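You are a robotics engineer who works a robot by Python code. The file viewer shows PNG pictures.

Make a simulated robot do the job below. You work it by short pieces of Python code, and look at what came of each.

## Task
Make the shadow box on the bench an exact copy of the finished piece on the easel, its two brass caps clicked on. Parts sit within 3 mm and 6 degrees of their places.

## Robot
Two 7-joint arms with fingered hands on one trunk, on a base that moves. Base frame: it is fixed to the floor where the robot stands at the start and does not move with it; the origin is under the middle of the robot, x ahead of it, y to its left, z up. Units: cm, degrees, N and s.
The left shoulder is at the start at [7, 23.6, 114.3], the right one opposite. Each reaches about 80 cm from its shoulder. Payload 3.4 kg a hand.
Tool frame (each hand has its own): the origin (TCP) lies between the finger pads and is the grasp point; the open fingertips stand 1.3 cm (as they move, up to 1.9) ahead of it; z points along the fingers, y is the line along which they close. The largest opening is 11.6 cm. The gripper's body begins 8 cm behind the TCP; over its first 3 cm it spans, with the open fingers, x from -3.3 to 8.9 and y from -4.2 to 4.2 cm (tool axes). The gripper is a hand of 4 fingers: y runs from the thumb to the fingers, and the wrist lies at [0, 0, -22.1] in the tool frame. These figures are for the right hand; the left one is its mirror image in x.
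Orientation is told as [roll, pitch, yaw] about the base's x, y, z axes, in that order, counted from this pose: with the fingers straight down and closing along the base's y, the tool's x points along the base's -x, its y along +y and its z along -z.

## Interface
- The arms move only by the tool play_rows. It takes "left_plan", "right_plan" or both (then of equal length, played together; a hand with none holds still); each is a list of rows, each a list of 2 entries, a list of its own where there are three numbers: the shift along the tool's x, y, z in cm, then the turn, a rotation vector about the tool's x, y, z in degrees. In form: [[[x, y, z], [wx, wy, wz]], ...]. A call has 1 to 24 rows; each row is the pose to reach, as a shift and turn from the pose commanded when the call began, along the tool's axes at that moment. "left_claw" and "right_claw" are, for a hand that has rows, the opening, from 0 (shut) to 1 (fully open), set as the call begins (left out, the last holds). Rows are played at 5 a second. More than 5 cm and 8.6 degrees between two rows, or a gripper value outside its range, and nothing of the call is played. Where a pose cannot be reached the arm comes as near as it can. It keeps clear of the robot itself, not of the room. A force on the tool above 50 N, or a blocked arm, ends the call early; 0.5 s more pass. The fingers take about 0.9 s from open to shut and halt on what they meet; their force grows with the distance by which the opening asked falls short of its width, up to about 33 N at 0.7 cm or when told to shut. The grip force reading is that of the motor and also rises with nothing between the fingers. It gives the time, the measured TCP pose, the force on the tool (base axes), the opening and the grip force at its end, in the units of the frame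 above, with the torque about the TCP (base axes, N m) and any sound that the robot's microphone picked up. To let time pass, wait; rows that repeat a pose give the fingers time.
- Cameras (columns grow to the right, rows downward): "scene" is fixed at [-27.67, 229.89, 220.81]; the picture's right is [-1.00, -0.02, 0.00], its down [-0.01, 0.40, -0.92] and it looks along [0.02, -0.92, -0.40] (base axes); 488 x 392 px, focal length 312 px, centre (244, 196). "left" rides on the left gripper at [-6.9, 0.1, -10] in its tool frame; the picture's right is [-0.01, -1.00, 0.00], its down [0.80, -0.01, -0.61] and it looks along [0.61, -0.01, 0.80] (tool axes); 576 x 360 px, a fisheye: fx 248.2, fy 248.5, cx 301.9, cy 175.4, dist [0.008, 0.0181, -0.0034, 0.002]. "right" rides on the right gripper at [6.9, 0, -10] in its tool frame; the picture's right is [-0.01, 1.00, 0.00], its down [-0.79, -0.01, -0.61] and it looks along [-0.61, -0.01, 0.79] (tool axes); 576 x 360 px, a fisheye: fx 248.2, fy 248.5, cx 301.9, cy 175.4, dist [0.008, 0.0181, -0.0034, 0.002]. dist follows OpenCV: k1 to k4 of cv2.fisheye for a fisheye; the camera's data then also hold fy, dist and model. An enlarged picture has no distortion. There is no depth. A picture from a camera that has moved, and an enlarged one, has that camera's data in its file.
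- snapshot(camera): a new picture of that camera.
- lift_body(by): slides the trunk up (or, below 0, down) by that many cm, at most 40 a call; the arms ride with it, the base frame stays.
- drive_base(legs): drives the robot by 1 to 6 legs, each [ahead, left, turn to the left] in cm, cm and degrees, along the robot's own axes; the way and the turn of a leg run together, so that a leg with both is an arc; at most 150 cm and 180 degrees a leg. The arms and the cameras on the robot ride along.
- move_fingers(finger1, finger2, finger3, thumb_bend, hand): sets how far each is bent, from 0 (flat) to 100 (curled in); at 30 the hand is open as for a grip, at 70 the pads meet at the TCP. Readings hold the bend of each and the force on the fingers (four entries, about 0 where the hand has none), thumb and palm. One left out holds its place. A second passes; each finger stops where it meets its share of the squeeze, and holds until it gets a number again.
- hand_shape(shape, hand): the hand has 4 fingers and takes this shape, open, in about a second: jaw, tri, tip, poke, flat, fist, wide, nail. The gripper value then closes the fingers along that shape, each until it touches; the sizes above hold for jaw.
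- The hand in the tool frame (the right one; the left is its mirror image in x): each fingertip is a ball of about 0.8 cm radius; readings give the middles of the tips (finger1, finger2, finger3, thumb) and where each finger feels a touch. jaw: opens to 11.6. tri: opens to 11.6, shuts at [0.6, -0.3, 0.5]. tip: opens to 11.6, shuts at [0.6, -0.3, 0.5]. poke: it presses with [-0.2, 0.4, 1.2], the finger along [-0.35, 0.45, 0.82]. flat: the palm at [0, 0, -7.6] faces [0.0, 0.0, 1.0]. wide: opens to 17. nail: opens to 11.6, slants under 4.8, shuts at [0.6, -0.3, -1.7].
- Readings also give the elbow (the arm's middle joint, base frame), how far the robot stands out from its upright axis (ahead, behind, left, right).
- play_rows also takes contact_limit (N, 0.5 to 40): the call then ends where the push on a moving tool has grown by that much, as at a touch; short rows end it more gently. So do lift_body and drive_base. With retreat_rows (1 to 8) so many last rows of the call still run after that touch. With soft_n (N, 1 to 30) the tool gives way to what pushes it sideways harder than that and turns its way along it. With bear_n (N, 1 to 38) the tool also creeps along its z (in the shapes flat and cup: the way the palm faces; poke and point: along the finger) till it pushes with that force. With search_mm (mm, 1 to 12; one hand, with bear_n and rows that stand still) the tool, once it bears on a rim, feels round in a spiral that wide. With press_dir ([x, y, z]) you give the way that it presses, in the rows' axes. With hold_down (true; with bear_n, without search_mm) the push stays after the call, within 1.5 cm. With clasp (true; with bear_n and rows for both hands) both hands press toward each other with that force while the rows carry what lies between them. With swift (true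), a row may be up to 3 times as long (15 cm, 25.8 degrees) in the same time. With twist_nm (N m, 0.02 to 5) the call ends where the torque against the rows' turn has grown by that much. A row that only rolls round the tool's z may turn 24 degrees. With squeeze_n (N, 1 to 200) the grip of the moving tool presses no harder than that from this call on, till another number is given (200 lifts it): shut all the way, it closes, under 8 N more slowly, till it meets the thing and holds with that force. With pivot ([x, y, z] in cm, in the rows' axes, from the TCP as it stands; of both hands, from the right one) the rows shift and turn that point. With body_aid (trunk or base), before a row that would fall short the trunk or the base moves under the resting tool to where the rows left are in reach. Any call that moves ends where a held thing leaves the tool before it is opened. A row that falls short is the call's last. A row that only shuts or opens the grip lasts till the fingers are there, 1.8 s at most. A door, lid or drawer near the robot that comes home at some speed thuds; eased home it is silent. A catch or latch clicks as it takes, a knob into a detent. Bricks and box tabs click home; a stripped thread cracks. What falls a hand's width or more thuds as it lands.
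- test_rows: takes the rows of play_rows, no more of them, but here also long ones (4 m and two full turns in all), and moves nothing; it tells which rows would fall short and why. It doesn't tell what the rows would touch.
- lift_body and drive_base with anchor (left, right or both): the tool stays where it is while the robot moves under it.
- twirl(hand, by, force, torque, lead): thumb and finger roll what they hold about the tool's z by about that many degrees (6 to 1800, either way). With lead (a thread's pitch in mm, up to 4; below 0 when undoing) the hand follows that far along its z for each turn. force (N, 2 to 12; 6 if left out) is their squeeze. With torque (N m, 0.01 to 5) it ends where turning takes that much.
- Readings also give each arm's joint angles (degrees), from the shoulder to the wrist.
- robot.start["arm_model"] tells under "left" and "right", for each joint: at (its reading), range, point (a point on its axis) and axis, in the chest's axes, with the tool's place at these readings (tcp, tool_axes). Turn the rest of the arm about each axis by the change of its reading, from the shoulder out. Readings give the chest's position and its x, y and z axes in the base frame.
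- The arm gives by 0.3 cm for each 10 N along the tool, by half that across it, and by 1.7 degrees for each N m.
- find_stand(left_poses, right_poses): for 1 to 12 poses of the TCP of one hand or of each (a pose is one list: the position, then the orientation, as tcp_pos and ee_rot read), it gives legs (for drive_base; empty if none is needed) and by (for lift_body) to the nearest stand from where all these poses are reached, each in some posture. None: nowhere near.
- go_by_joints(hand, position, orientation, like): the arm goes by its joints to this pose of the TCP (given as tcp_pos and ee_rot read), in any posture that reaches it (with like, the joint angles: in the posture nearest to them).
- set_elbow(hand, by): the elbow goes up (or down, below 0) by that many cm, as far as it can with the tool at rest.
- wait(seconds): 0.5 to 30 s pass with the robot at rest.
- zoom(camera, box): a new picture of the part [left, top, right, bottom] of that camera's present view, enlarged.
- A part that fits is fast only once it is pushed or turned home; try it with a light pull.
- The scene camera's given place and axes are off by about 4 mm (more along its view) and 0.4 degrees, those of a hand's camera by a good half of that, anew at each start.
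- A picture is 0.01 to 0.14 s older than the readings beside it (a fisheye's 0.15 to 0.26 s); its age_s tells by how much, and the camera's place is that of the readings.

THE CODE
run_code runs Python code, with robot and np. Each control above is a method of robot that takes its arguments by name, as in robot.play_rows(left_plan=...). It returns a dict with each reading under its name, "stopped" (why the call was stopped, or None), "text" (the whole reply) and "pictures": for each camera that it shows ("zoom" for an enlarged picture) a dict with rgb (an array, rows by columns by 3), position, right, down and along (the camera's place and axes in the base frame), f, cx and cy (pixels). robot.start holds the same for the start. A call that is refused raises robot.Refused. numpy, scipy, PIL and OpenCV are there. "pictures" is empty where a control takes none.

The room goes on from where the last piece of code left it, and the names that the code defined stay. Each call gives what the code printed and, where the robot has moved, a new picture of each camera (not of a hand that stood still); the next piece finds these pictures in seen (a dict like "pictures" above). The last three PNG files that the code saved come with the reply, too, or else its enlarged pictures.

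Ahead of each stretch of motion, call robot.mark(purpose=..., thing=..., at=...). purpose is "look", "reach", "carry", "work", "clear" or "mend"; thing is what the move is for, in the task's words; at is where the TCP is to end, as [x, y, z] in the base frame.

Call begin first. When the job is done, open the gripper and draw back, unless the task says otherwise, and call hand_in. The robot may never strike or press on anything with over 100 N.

Request:
begin()

```text
The code runs in /workdir/runs/start0.
t: 0.0
left_tcp_pos: [43.04, 11.73, 106.73]
left_ee_rot: [0.1, 0.1, 0.0]
left_wrist_force: [0.4, 0.6, 0.4]
left_torque: [-0.05, 0.01, 0.05]
left_width: 11.61
left_finger_force: 0.1
left_shape: jaw
left_bend: [30.0, 30.0, 30.0, 30.0]
left_finger forces: [0.0, 0.0, 0.1, 0.1, 0.0, 0.1]
left_fingertips: [[-1.9, 6.66, 0.46], [1.86, 6.62, 0.46], [1.95, -6.59, 0.56], [-1.93, -6.65, 0.53]]
left_joint angles: [90.3, 33.9, -64.1, 103.3, -83.4, 115.2, -19.0]
left_elbow: [31.43, 36.7, 115.74]
right_tcp_pos: [35.28, -25.82, 103.88]
right_ee_rot: [0.0, 0.1, 0.0]
right_wrist_force: [0.7, 0.9, -0.2]
right_torque: [0.01, -0.02, -0.02]
right_width: 11.63
right_finger_force: 0.0
right_shape: jaw
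right_bend: [30.0, 30.0, 30.0, 30.0]
right_finger forces: [0.0, 0.1, 0.0, 0.0, 0.1, 0.0]
right_fingertips: [[1.82, 6.58, 0.44], [-1.92, 6.56, 0.48], [-1.88, -6.64, 0.45], [1.86, -6.63, 0.5]]
right_joint angles: [73.6, 67.8, -47.3, 128.3, -77.3, 115.1, 151.0]
right_elbow: [19.54, -48.11, 112.84]
trunk travel left (down, up): [-65.0, 29.0]
robot x, y, heading: [0.1, -0.2, 0.1]
stands out: [52.6, 26.3, 43.8, 55.5]
chest position: [0.25, -0.09, 114.38]
chest axes: [[1.0, 0.0, -0.0025], [0.0, 1.0, 0.0006], [0.0025, -0.0006, 1.0]]
at 0 s; pictures: scene, right, left
```

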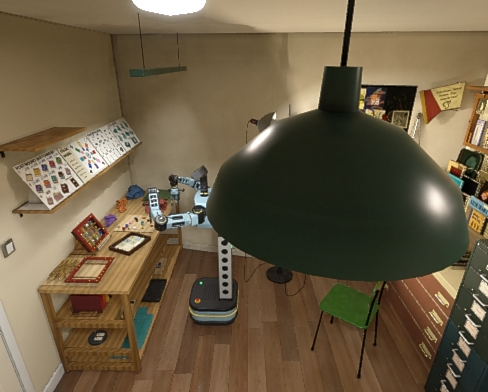

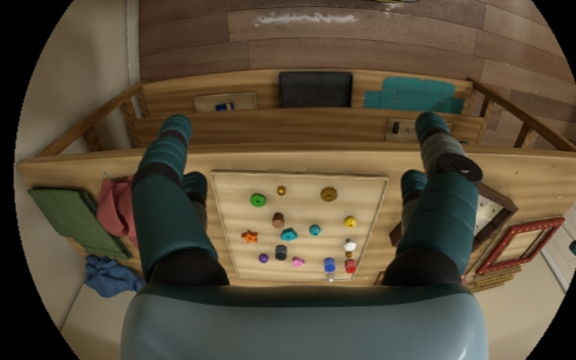

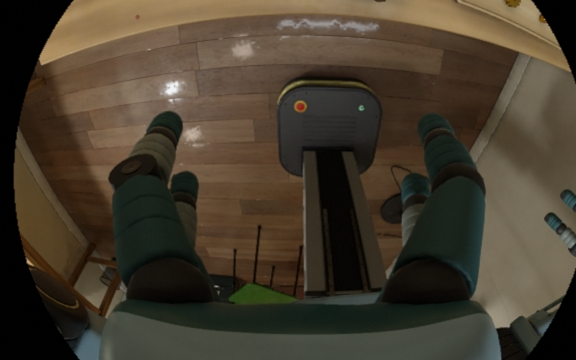

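```python
import json, os
print(robot.start.keys())
for k,v in robot.start['pictures'].items():
    print(k, {a:(b if a!='rgb' else b.shape) for a,b in v.items()})
print(robot.start['arm_model'])
from PIL import Image
def save(p,name,scale=1):
    im=Image.fromarray(p['rgb'] if isinstance(p,dict) else p)
    if scale!=1: im=im.resize((int(im.width*scale),int(im.height*scale)),Image.LANCZOS)
    im.save(name)
z=robot.zoom(camera='scene',box=[40,180,190,300])
print({a:(b if a!='rgb' else b.shape) for a,b in z['pictures']['zoom'].items()})
save(z['pictures']['zoom'],'a.png')
z=robot.zoom(camera='scene',box=[60,205,130,260])
save(z['pictures']['zoom'],'b.png')
z=robot.zoom(camera='right',box=[200,160,400,300])
print({a:(b if a!='rgb' else b.shape) for a,b in z['pictures']['zoom'].items()})
save(z['pictures']['zoom'],'c.png')
```

```text
dict_keys(['stopped', 'text', 't', 'left_tcp_pos', 'left_ee_rot', 'left_wrist_force', 'left_torque', 'left_width', 'left_finger_force', 'left_shape', 'left_bend', 'left_finger forces', 'left_fingertips', 'left_joint angles', 'left_elbow', 'right_tcp_pos', 'right_ee_rot', 'right_wrist_force', 'right_torque', 'right_width', 'right_finger_force', 'right_shape', 'right_bend', 'right_finger forces', 'right_fingertips', 'right_joint angles', 'right_elbow', 'trunk travel left (down, up)', 'robot x, y, heading', 'stands out', 'chest position', 'chest axes', 'pictures', 'arm_model'])
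scene {'position': array([-27.67, 229.89, 220.81]), 'right': array([-0.9998, -0.0185,  0.    ]), 'down': array([-0.0074,  0.3972, -0.9177]), 'along': array([ 0.017 , -0.9175, -0.3973]), 'f': 312.3, 'cx': 244.0, 'cy': 196.0, 'age_s': 0.04, 'rgb': (392, 488, 3)}
right {'position': array([ 28.34, -25.65, 114.  ]), 'right': array([0.0081, 1.    , 0.0018]), 'down': array([ 0.796 , -0.0076,  0.6053]), 'along': array([ 0.6053, -0.0034, -0.796 ]), 'f': 248.2, 'cx': 301.9, 'cy': 175.4, 'fy': 248.5, 'dist': array([ 0.008 ,  0.0181, -0.0034,  0.002 ]), 'model': 'fisheye', 'age_s': 0.23, 'rgb': (360, 576, 3)}
left {'position': array([ 49.98,  11.72, 116.58]), 'right': array([ 0.0084, -1.    , -0.0011]), 'down': array([-0.795 , -0.0073,  0.6065]), 'along': array([-0.6064, -0.0042, -0.7951]), 'f': 248.2, 'cx': 301.9, 'cy': 175.4, 'fy': 248.5, 'dist': array([ 0.008 ,  0.0181, -0.0034,  0.002 ]), 'model': 'fisheye', 'age_s': 0.25, 'rgb': (360, 576, 3)}
{'left': {'at': [90.34, 33.88, -64.13, 103.3, -83.37, 115.2, -19.04], 'range': [[-66.0, 170.0], [-23.0, 147.0], [-147.0, 147.0], [2.0, 144.0], [-164.0, 164.0], [-115.0, 115.0], [-172.0, 172.0]], 'point': [[6.71, 16.99, 0.02], [6.71, 23.68, 0.01], [13.52, 28.25, 0.07], [30.84, 36.78, 1.46], [36.34, 29.54, 5.92], [42.4, 11.9, 14.74], [42.42, 11.89, 9.24]], 'axis': [[0.0, -1.0, 0.0006], [-0.0084, 0.0006, 1.0], [-0.8302, -0.5575, -0.0066], [0.2508, -0.3628, -0.8975], [-0.2935, 0.855, -0.4276], [0.9453, 0.3263, 0.0036], [-0.0041, 0.0006, 1.0]], 'slides': [False, False, False, False, False, False, False], 'tcp': [42.49, 11.88, -7.4], 'tool_axes': [[-1.0, 0.0, -0.0041], [0.0, 1.0, -0.0006], [0.0041, -0.0006, -1.0]]}, 'right': {'at': [73.57, 67.82, -47.33, 128.33, -77.33, 115.12, 151.01], 'range': [[-66.0, 170.0], [-23.0, 147.0], [-147.0, 147.0],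 [2.0, 144.0], [-164.0, 164.0], [-115.0, 115.0], [-172.0, 172.0]], 'point': [[6.71, -16.85, 0.04], [6.71, -23.54, 0.04], [9.68, -31.14, -0.82], [19.04, -48.07, -1.52], [25.6, -41.96, 3.19], [34.62, -25.61, 11.98], [34.64, -25.62, 6.48]], 'axis': [[0.0, -1.0, 0.0006], [-0.2805, -0.0006, -0.9599], [0.3624, -0.9261, -0.1053], [-0.3962, -0.2554, 0.8819], [0.437, 0.7923, 0.4258], [-0.8747, 0.4846, -0.004], [0.0042, -0.0007, -1.0]], 'slides': [False, False, False, False, False, False, False], 'tcp': [34.71, -25.63, -10.16], 'tool_axes': [[-1.0, -0.0001, -0.0042], [-0.0001, 1.0, -0.0007], [0.0042, -0.0007, -1.0]]}}
{'position': array([-27.67, 229.89, 220.81]), 'right': array([-0.9998, -0.0185,  0.    ]), 'down': array([-0.0074,  0.3972, -0.9177]), 'along': array([ 0.017 , -0.9175, -0.3973]), 'f': 1016.1, 'cx': 663.7, 'cy': 52.9, 'age_s': 0.04, 'rgb': (392, 488, 3)}
{'position': array([ 28.34, -25.65, 114.  ]), 'right': array([0.0081, 1.    , 0.0018]), 'down': array([ 0.796 , -0.0076,  0.6053]), 'along': array([ 0.6053, -0.0034, -0.796 ]), 'f': 618.6, 'cx': 294.0, 'cy': 128.6, 'age_s': 0.23, 'rgb': (576, 576, 3)}
at 0 s; pictures: a.png, b.png, c.png
```

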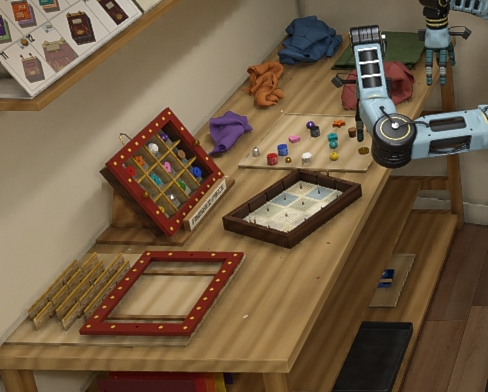

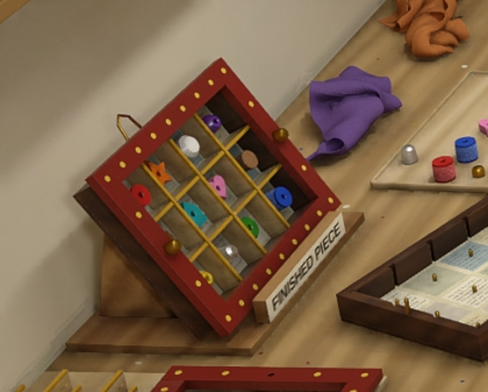

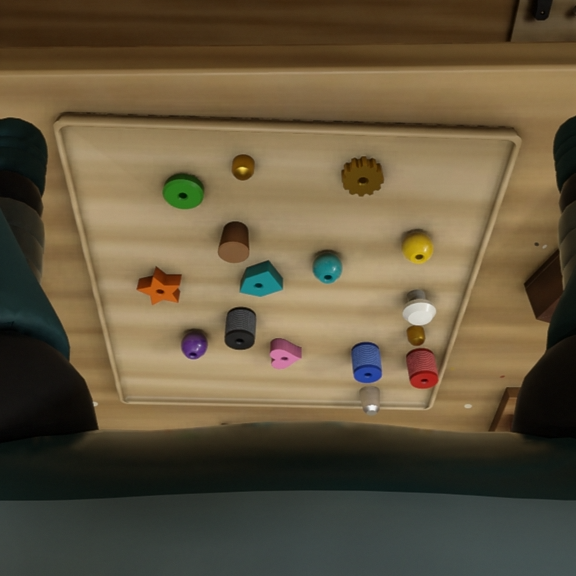

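```python
def zz(cam,box,name,scale=2):
    z=robot.zoom(camera=cam,box=box)['pictures']['zoom']
    save(z,name,scale)
    return z
z1=zz('scene',[68,210,114,256],'a.png')
z2=zz('scene',[105,225,155,262],'b.png')
z3=zz('scene',[42,248,120,290],'c.png')
```

```text
at 0 s; pictures: a.png, b.png, c.png
```

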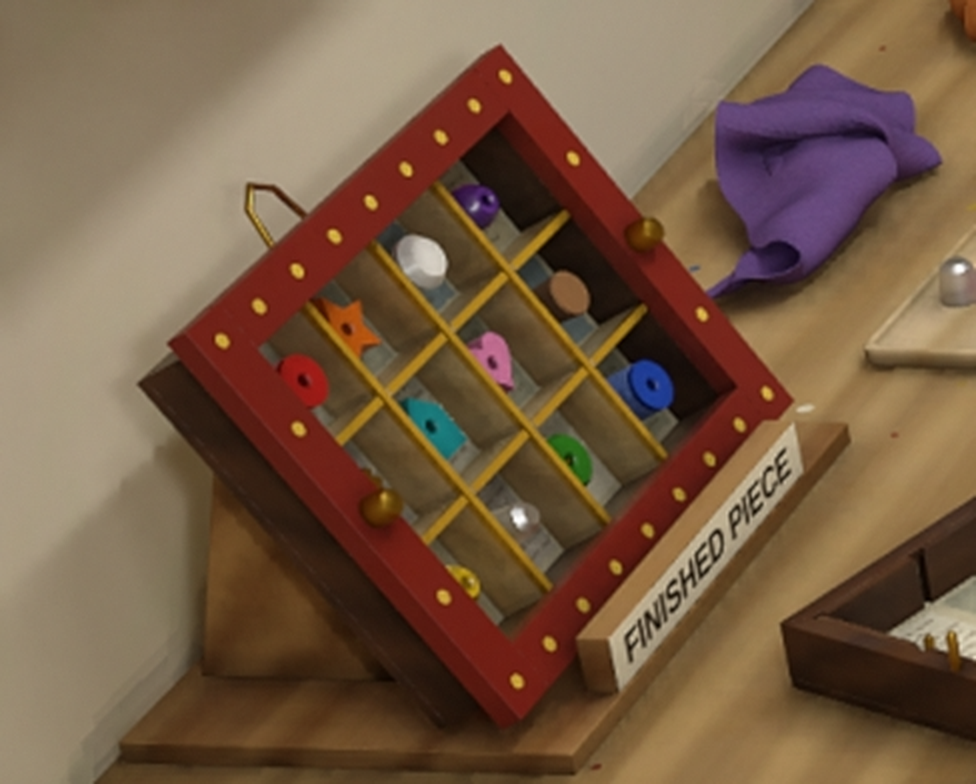

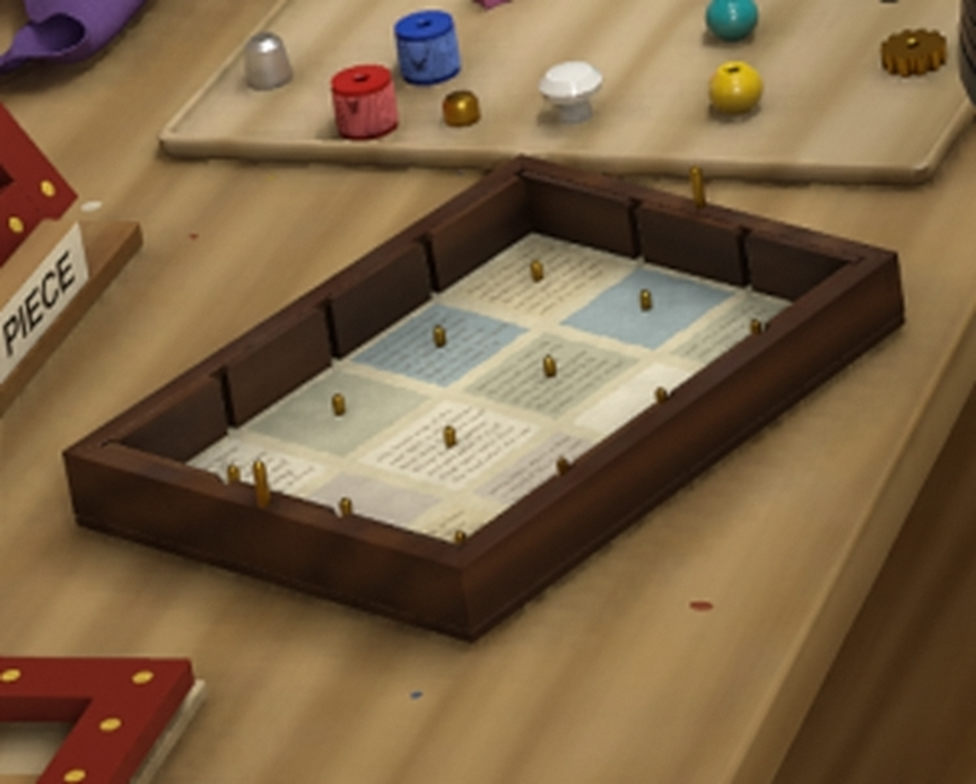

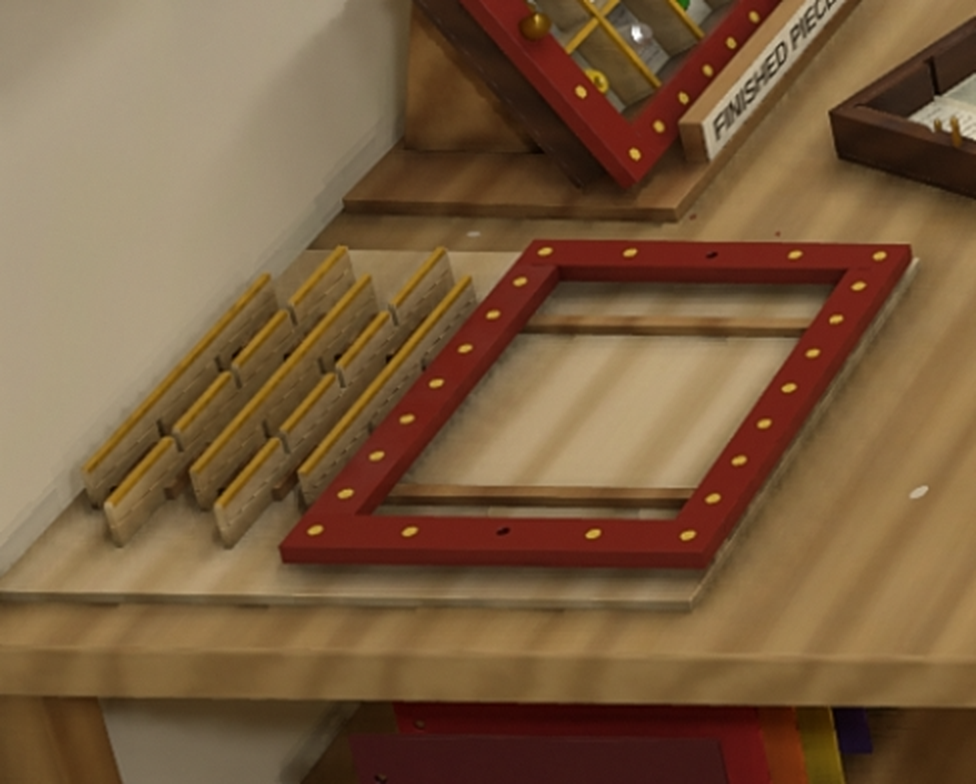

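```python
import cv2
from scipy.spatial.transform import Rotation as Rot
from scipy.optimize import least_squares
np.set_printoptions(precision=2,suppress=True,linewidth=160)
def ray(p,u,v):
    if p.get('model')=='fisheye':
        x=(u-p['cx'])/p['f']; y=(v-p['cy'])/p['fy']
        td=np.hypot(x,y); k=p['dist']; t=td
        for _ in range(20):
            t=t-(t*(1+k[0]*t**2+k[1]*t**4+k[2]*t**6+k[3]*t**8)-td)/(1+3*k[0]*t**2+5*k[1]*t**4+7*k[2]*t**6+9*k[3]*t**8)
        s=np.sin(t)/max(td,1e-9)
        d=np.array([x*s,y*s,np.cos(t)])
    else:
        d=np.array([(u-p['cx'])/p['f'],(v-p['cy'])/p.get('fy',p['f']),1.0])
    w=d[0]*np.array(p['right'])+d[1]*np.array(p['down'])+d[2]*np.array(p['along'])
    return np.array(p['position'],float), w/np.linalg.norm(w)
def proj(p,X):
    X=np.atleast_2d(np.array(X,float))-np.array(p['position'])
    c=np.stack([X@np.array(p['right']),X@np.array(p['down']),X@np.array(p['along'])],1)
    if p.get('model')=='fisheye':
        r=np.hypot(c[:,0],c[:,1]); t=np.arctan2(r,c[:,2]); k=p['dist']
        td=t*(1+k[0]*t**2+k[1]*t**4+k[2]*t**6+k[3]*t**8)
        s=td/np.maximum(r,1e-9)
        return np.stack([p['cx']+p['f']*c[:,0]*s,p['cy']+p['fy']*c[:,1]*s],1)
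    return np.stack([p['cx']+p['f']*c[:,0]/c[:,2],p['cy']+p.get('fy',p['f'])*c[:,1]/c[:,2]],1)
def onz(p,u,v,z):
    o,d=ray(p,u,v); return o+d*(z-o[2])/d[2]
def tri(rays):
    A=np.zeros((3,3));b=np.zeros(3)
    for o,d in rays:
        M=np.eye(3)-np.outer(d,d);A+=M;b+=M@o
    X=np.linalg.solve(A,b)
    return X,[round(float(np.linalg.norm(np.cross(X-o,d))),3) for o,d in rays]
zr=z['pictures']['zoom']
for n,a,b in [('red top',(362,76),(424,381)),('blue top',(427,22),(368,375)),('yellow hole',(735,69),(419,251)),('gear hole',(912,45),(362,181)),('knob',(571,72),(419,314))]:
    print(n,tri([ray(z2,a[0]/2,a[1]/2),ray(zr,*b)]))
z4=zz('scene',[112,205,162,240],'a.png')
z5=zz('right',[240,175,310,245],'b.png')
z6=zz('right',[300,215,370,285],'c.png')
```

```text
red top (array([ 84.28, -13.86,  82.56]), [1.322, 1.322])
blue top (array([ 83.29, -19.28,  82.45]), [1.289, 1.289])
yellow hole (array([ 67.37, -16.12,  81.73]), [1.695, 1.695])
gear hole (array([ 60.63, -20.92,  80.65]), [1.575, 1.575])
knob (array([ 74.95, -15.31,  81.98]), [1.514, 1.514])
at 0 s; pictures: a.png, b.png, c.png
```

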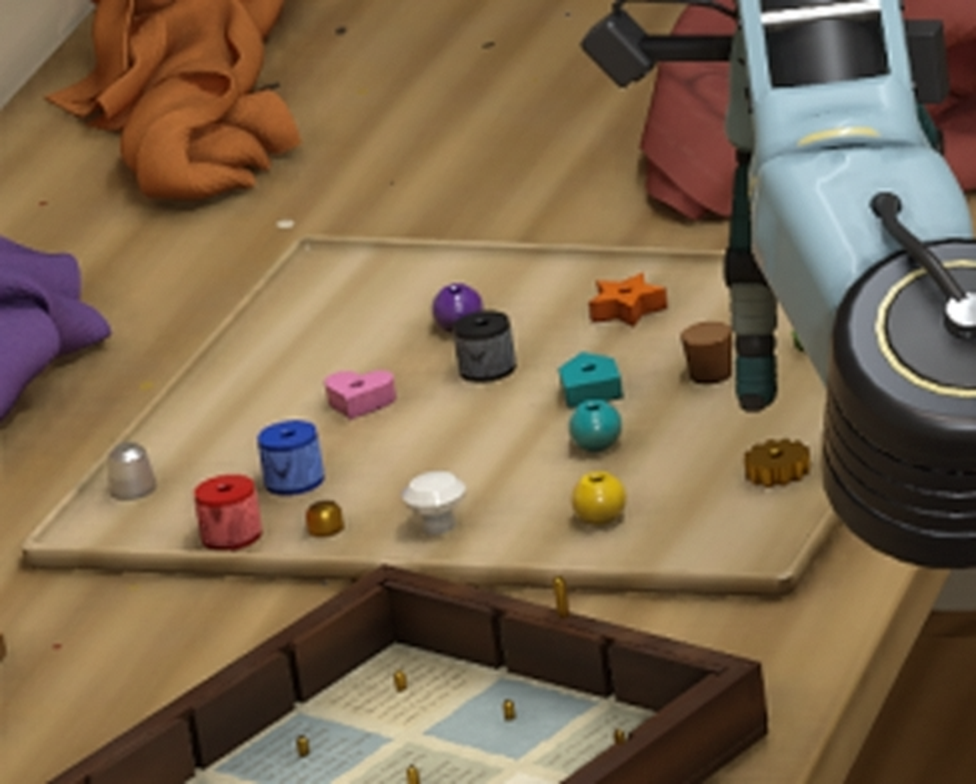

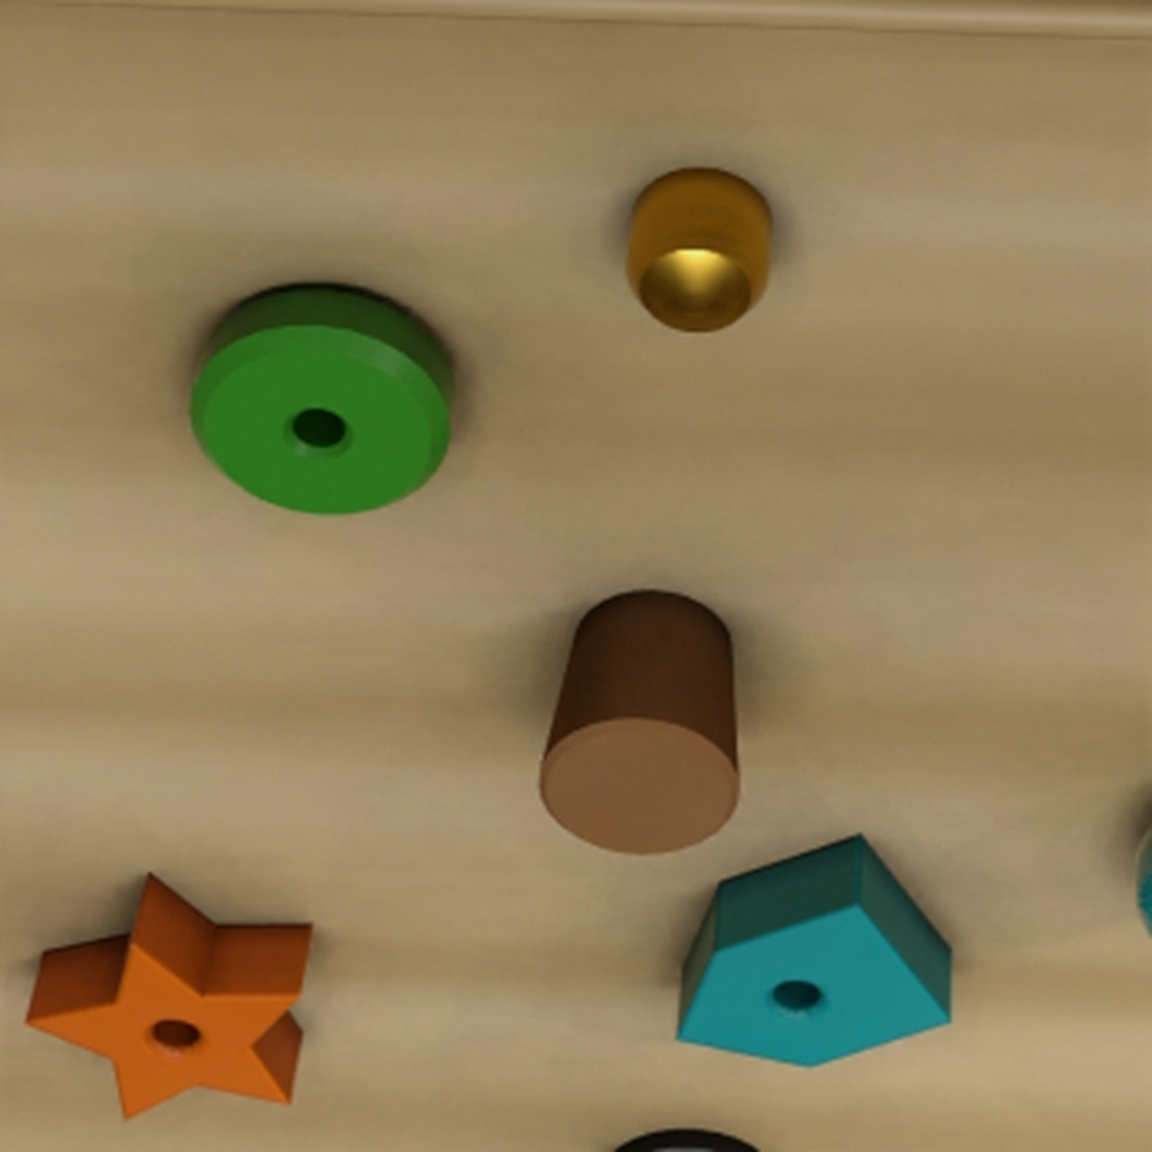

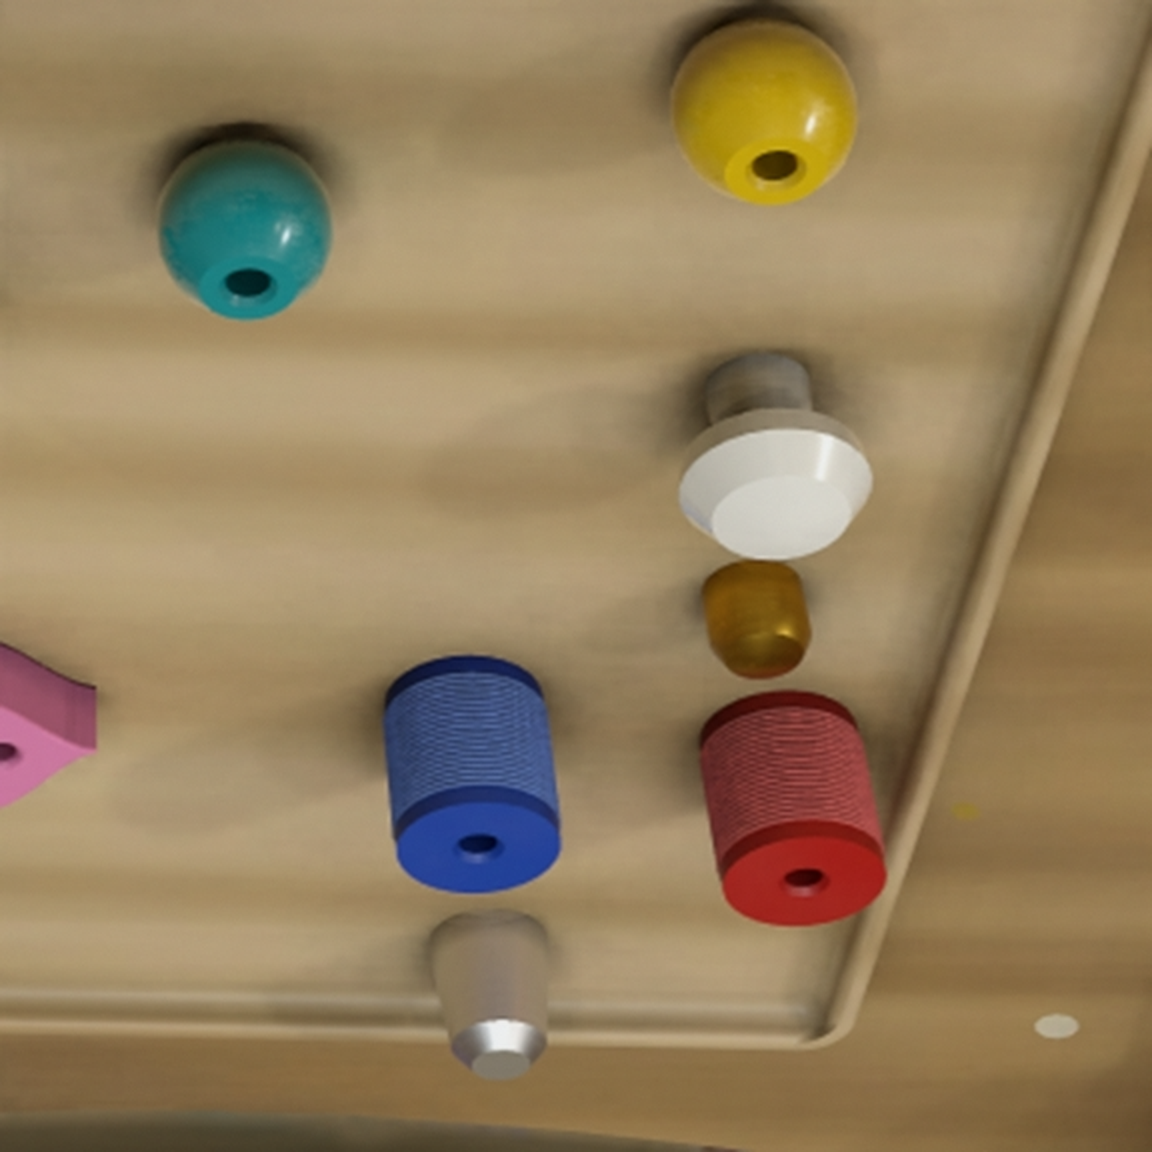

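```python
z7=zz('left',[470,0,560,60],'a.png')
z8=zz('right',[440,170,576,300],'b.png')
z9=zz('scene',[140,170,200,240],'c.png')
for q in (z7,z8): print({a:(b if a!='rgb' else b.shape) for a,b in q.items()})
```

```text
{'position': array([ 49.98,  11.72, 116.58]), 'right': array([ 0.01, -1.  , -0.  ]), 'down': array([-0.8 , -0.01,  0.61]), 'along': array([-0.61, -0.  , -0.8 ]), 'f': 371.8, 'cx': -221.5, 'cy': 797.2, 'age_s': 0.25, 'rgb': (576, 576, 3)}
{'position': array([ 28.34, -25.65, 114.  ]), 'right': array([0.01, 1.  , 0.  ]), 'down': array([ 0.8 , -0.01,  0.61]), 'along': array([ 0.61, -0.  , -0.8 ]), 'f': 264.2, 'cx': 9.3, 'cy': 9.3, 'age_s': 0.23, 'rgb': (576, 576, 3)}
at 0 s; pictures: a.png, b.png, c.png
```

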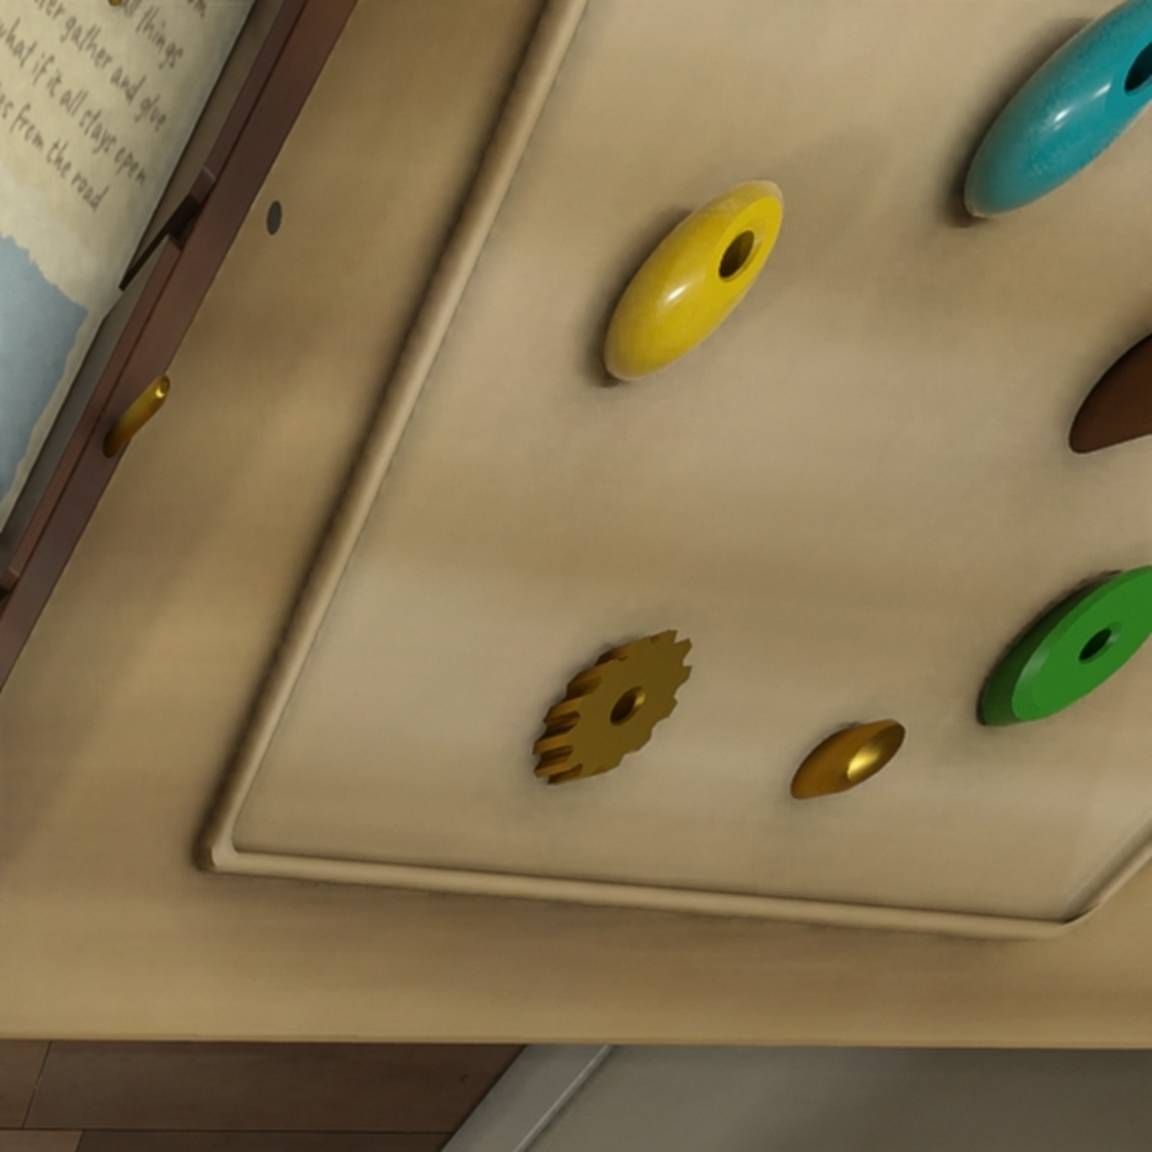

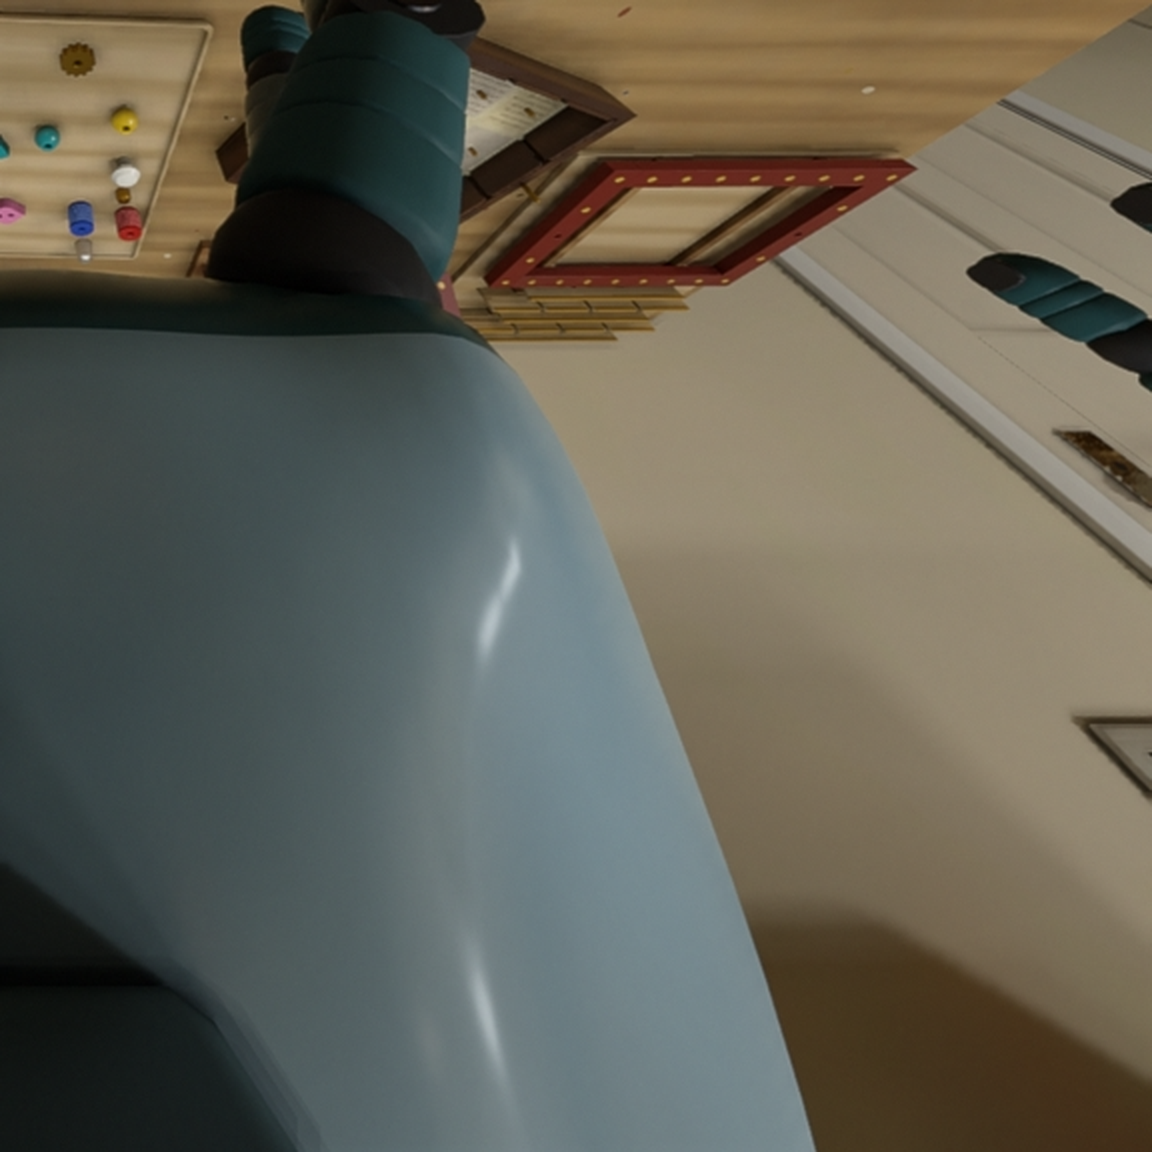

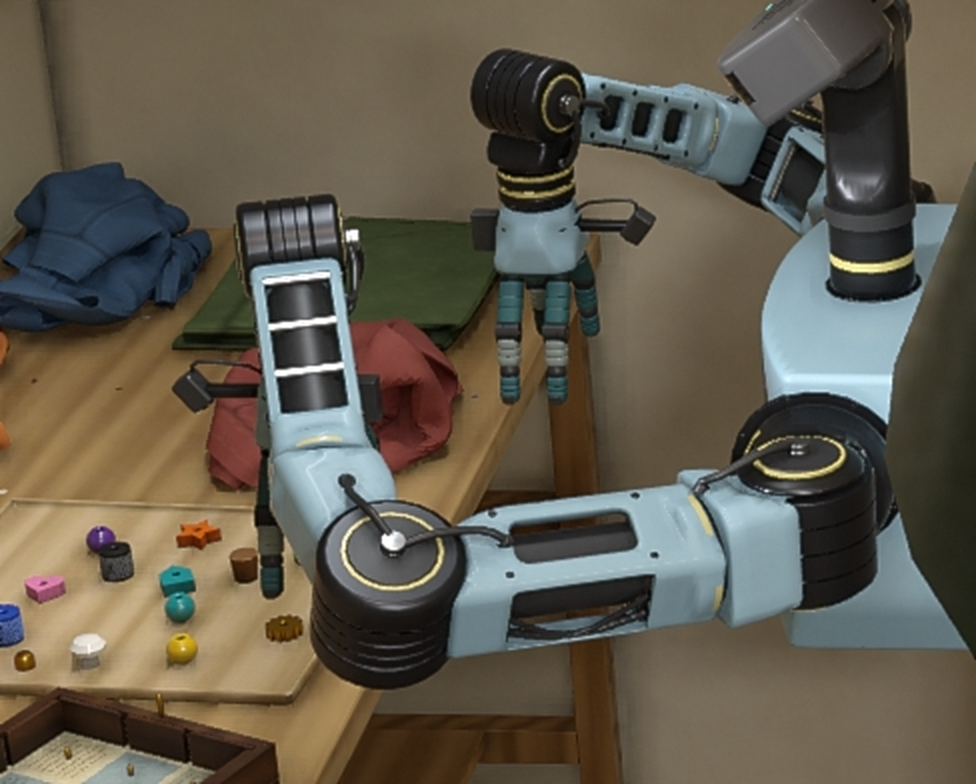

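```python
pts={}
for n,a,b in [('gear',(z7,627/2,705/2),(zr,362,181)),('yellow',(z7,737/2,253/2),(z6,774/2,165/2)),('green',(z7,1096/2,645/2),(z5,319/2,429/2))]:
    X,e=tri([ray(*a),ray(*b)]); pts[n]=X; print(n,X,e)
# scene predicted vs observed
print(proj(z4,pts['gear'])*2,(777,451)); print(proj(z4,pts['yellow'])*2,(598,478))
R0=np.diag([-1.,1,-1])
def rotm(rpy): return Rot.from_euler('xyz',rpy,degrees=True).as_matrix()@R0
s=robot.start
for h in ('left','right'):
    T=np.array(s[h+'_tcp_pos']);R=rotm(s[h+'_ee_rot'])
    tips=T+np.array(s[h+'_fingertips'])@R.T
    print(h,tips,proj(z9,tips)*2)
```

```text
gear [ 58.01 -21.11  81.51] [0.225, 0.225]
yellow [ 64.9  -16.46  82.54] [0.238, 0.238]
green [ 59.27 -33.95  81.57] [0.244, 0.244]
[[856.15 458.84]] (777, 451)
[[677.92 486.61]] (598, 478)
left [[ 44.94  18.39 106.28]
 [ 41.18  18.35 106.28]
 [ 41.09   5.14 106.16]
 [ 44.97   5.08 106.19]] [[319.04 589.89]
 [373.54 590.02]
 [423.55 504.65]
 [370.33 503.53]]
right [[ 33.46 -19.24 103.44]
 [ 37.2  -19.26 103.4 ]
 [ 37.16 -32.46 103.43]
 [ 33.42 -32.45 103.38]] [[601.26 396.31]
 [554.19 396.36]
 [589.62 328.04]
 [634.84 328.91]]
at 0 s; pictures: none, as the robot has not moved
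```

```python
def corr(p,rv,dp=np.zeros(3)):
    Rr=Rot.from_rotvec(rv).as_matrix(); q=dict(p)
    for k in ('right','down','along'): q[k]=Rr@np.array(p[k])
    q['position']=np.array(p['position'])+dp
    return q
obs=[(z4,pts['gear'],(777,451)),(z4,pts['yellow'],(598,478)),(z9,[33.46,-19.24,103.44],(557,394)),(z9,[37.2,-19.26,103.4],(510,394)),(z9,[33.42,-32.45,103.38],(590,326)),(z9,[44.94,18.39,106.28],(271,585))]
def f(x):
    r=[]
    for p,X,uv in obs:
        r+=list((proj(corr(p,x[:3],x[3:]),X)[0]-np.array(uv)/2)/p['f']*280/0.2)
    return np.r_[r,x[:3]/np.radians(0.5),x[3:]/0.4]
so=least_squares(f,np.zeros(6)); SC=so.x; print(np.degrees(SC[:3]),SC[3:],so.fun)
def sc(p): return corr(p,SC[:3],SC[3:])
def S(p,u,v,z): return onz(sc(p),u/2,v/2,z)
# box
print('box bottom',[S(z2,*q,80) for q in [(78,524),(470,641),(904,320)]])
for H in (83,83.3,83.6): print('box top',H,[S(z2,*q,H) for q in [(63,453),(465,568),(896,252),(521,155)]])
print('pins'); 
for q in [(537,278),(645,308),(439,344),(549,374),(338,413),(450,444),(346,515)]: print(S(z2,*q,80.5))
print('frame',[S(z3,*q,82.2) for q in [(281,546),(709,553),(912,245),(530,239)]])
print('strips',[ (S(z3,*a,83),S(z3,*b,83)) for a,b in [((86,472),(268,276)),((108,510),(343,249)),((193,474),(368,277)),((218,511),(443,250)),((302,475),(469,278))]])
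print('easel base',[S(z1,*q,80.8) for q in [(121,745),(575,757),(849,427)]])
print('bench edge',S(z3,0,648,80),S(z3,976,660,80),S(z2,745,784,80),S(z2,976,340,80))
```

```text
[-0.01  0.49 -0.5 ] [-0.19  0.05  0.01] [-0.41  0.3  -0.55  0.36  0.09 -0.41 -0.03 -0.49  0.54 -0.16  0.51  0.37 -0.01  0.97 -0.99 -0.47  0.14  0.02]
box bottom [array([81.66, 17.77, 80.  ]), array([62.69, 25.74, 80.  ]), array([52.27,  1.08, 80.  ])]
box top 83 [array([82.06, 17.1 , 83.  ]), array([62.71, 25.06, 83.  ]), array([52.5 ,  0.36, 83.  ]), array([71.6 , -7.61, 83.  ])]
box top 83.3 [array([81.82, 17.57, 83.3 ]), array([62.52, 25.51, 83.3 ]), array([52.32,  0.86, 83.3 ]), array([71.38, -7.09, 83.3 ])]
box top 83.6 [array([81.58, 18.03, 83.6 ]), array([62.32, 25.95, 83.6 ]), array([52.15,  1.36, 83.6 ]), array([71.17, -6.57, 83.6 ])]
pins
[69.05 -1.22 80.5 ]
[63.52  1.17 80.5 ]
[71.42  4.33 80.5 ]
[65.89  6.62 80.5 ]
[73.74  9.9  80.5 ]
[68.18 12.18 80.5 ]
[70.57 17.61 80.5 ]
frame [array([94.72, 59.33, 82.2 ]), array([71.35, 59.44, 82.2 ]), array([71.61, 30.48, 82.2 ]), array([95.06, 30.37, 82.2 ])]
strips [(array([108.12,  54.27,  83.  ]), array([108.08,  35.67,  83.  ])), (array([105.02,  57.5 ,  83.  ]), array([105.08,  32.81,  83.  ])), (array([102.14,  54.32,  83.  ]), array([102.1 ,  35.64,  83.  ])), (array([99.01, 57.46, 83.  ]), array([99.03, 32.78, 83.  ])), (array([96.1 , 54.28, 83.  ]), array([96.05, 35.61, 83.  ]))]
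easel base [array([109.87,  24.49,  80.8 ]), array([88.7 , 24.98, 80.8 ]), array([87.88, -4.63, 80.8 ])]
bench edge [107.03  65.21  80.  ] [55.03 65.12 80.  ] [48.82 35.04 80.  ] [48.69  2.65 80.  ]
at 0 s; pictures: none, as the robot has not moved
```

```python
za=zz('scene',[140,240,260,340],'a.png')
zb=zz('left',[250,60,410,200],'b.png')
zc=zz('scene',[0,200,240,392],'c.png')
for nm,L,Rr in [('thimble',None,[[88,-19,82,0,0,0]]),('tray+box',None,[[88,-19,82,0,0,0],[58,-21,82,0,0,0],[59,-34,82,0,0,0],[76,15.5,82,0,0,0],[65,20,82,0,0,0]]),
   ('strip far',[[108,45,83,0,0,90]],None),('strip far2',[[108,45,83,0,0,-90]],None),('strip near',[[96,45,83,0,0,90]],None),('strip+box',[[108,45,83,0,0,90],[67,9,84,0,0,67]],None),('frame',[[83,58,82,0,0,0]],[[83,32,82,0,0,0]])]:
    kw={}
    if L: kw['left_poses']=L
    if Rr: kw['right_poses']=Rr
    try:
        r=robot.find_stand(**kw); print(nm,r['text'])
    except Exception as e: print(nm,'ERR',e)
```

```text
thimble legs: [[22.5, 0.0, 0.0], [0.0, 0.0, 30.0]]
by: -10.0
tray+box legs: [[22.5, 7.5, 0.0], [0.0, 0.0, 30.0]]
by: 0.0
strip far legs: [[75.0, 97.5, 0.0], [0.0, 0.0, -90.0]]
by: -10.0
strip far2 legs: [[75.0, 97.5, 0.0], [0.0, 0.0, -90.0]]
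by: -10.0
strip near legs: [[22.5, 37.5, 0.0], [0.0, 0.0, -60.0]]
by: -10.0
strip+box legs: None
by: None
frame legs: [[22.5, 45.0, 0.0]]
by: -10.0
at 0 s; pictures: scene, a.png, b.png, c.png
```

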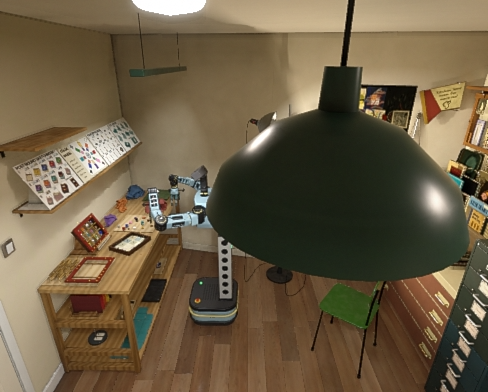

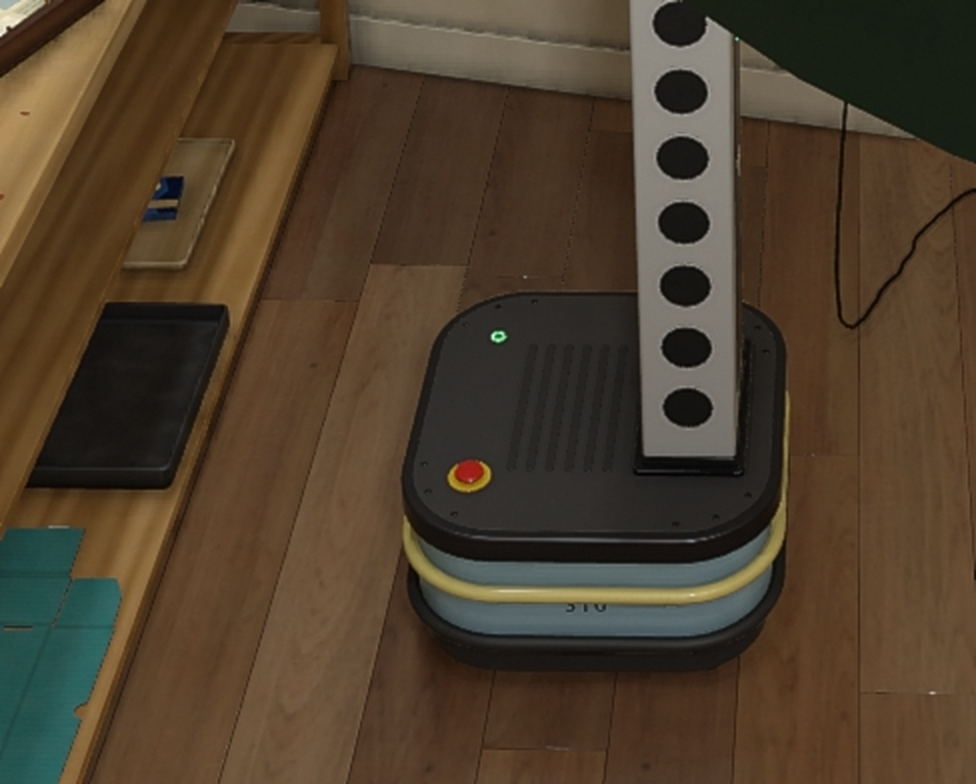

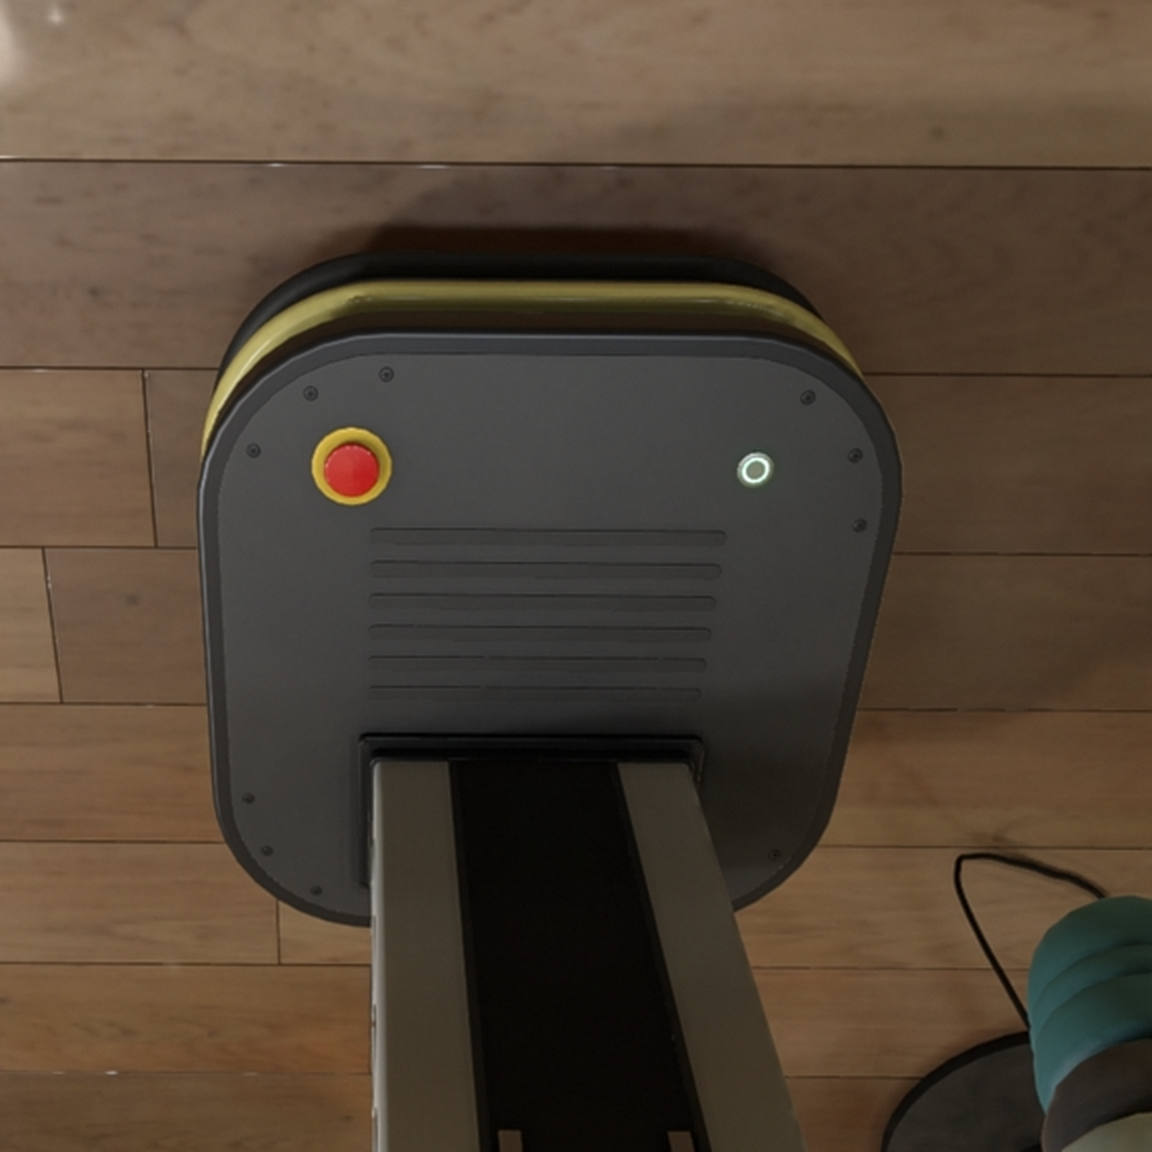

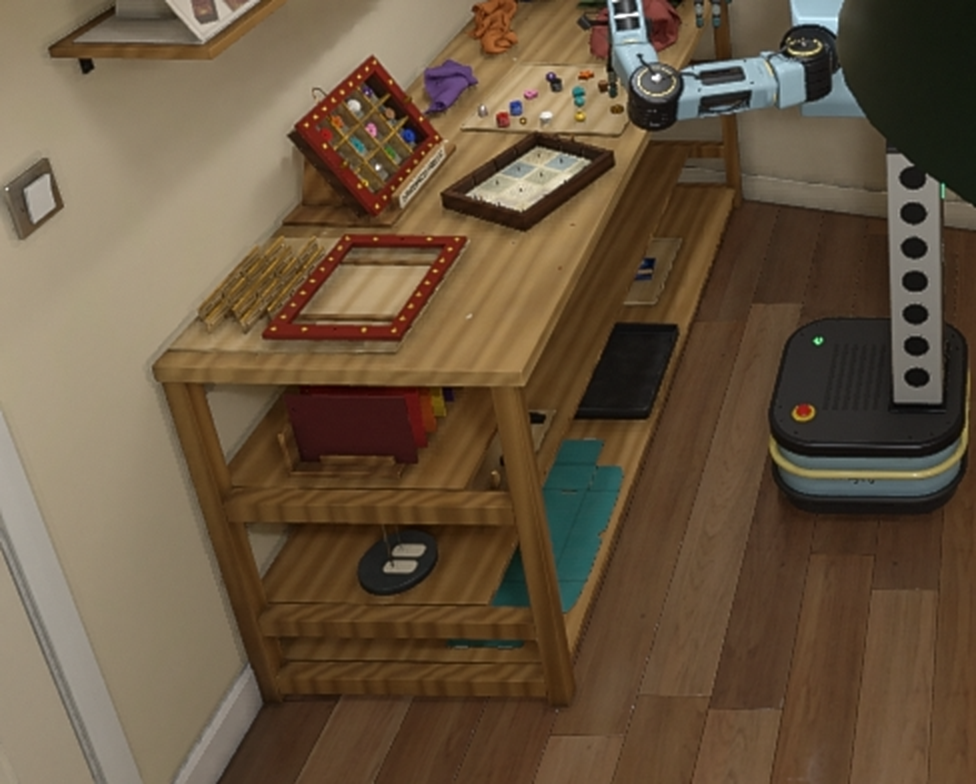

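```python
e,_=tri([ray(sc(za),469/2,471/2),ray(zb,351/2,471/2)]); print('estop',e,_)
e,_=tri([ray(sc(za),498/2,337/2),ray(zb,755/2,469/2)]); print('led',e,_)
hb=e[2]
print([onz(zb,u/2,v/2,hb) for u,v in [(550,332),(198,520),(902,480),(360,925)]])
print('bumper',onz(zb,550/2,281/2,hb-8),onz(zb,550/2,253/2,5))
print('leg foot',S(zc,573,700,0),S(zc,550,703,0),S(zc,262,698,0),'far leg',S(za,350,78,0))
print('top corners',S(zc,525,374,80),S(zc,153,366,80))
for h in (12,15,18): print('low shelf',h,S(za,335,47,h),S(za,80,750,h))
zd=zz('right',[230,50,380,170],'a.png')
ze=zz('scene',[0,110,150,230],'b.png')
print(robot.start['text'][:200])
```

```text
estop [13.83 12.12 25.16] [0.118, 0.118]
led [ 13.86 -12.29  24.3 ] [0.155, 0.155]
[array([21.74,  0.69, 24.3 ]), array([10.16, 21.51, 24.3 ]), array([ 13.11, -21.42,  24.3 ]), array([-21.39,  11.24,  24.3 ])]
bumper [22.35 -0.02 16.3 ] [21.06 -1.19  5.  ]
leg foot [51.54 63.12  0.  ] [55.69 63.81  0.  ] [110.52  63.66  -0.  ] far leg [  51.71 -105.57    0.  ]
top corners [48.74 65.73 80.  ] [110.06  65.01  80.  ]
low shelf 12 [ 51.38 -95.96  12.  ] [51.5  40.01 12.  ]
low shelf 15 [ 50.24 -91.28  15.  ] [50.36 42.74 15.  ]
low shelf 18 [ 49.1 -86.6  18. ] [49.22 45.47 18.  ]
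t: 0.0
left_tcp_pos: [43.04, 11.73, 106.73]
left_ee_rot: [0.1, 0.1, 0.0]
left_wrist_force: [0.4, 0.6, 0.4]
left_torque: [-0.05, 0.01, 0.05]
left_width: 11.61
left_finger_force: 0.1
left_shape: jaw
lef
at 0 s; pictures: a.png, b.png
```

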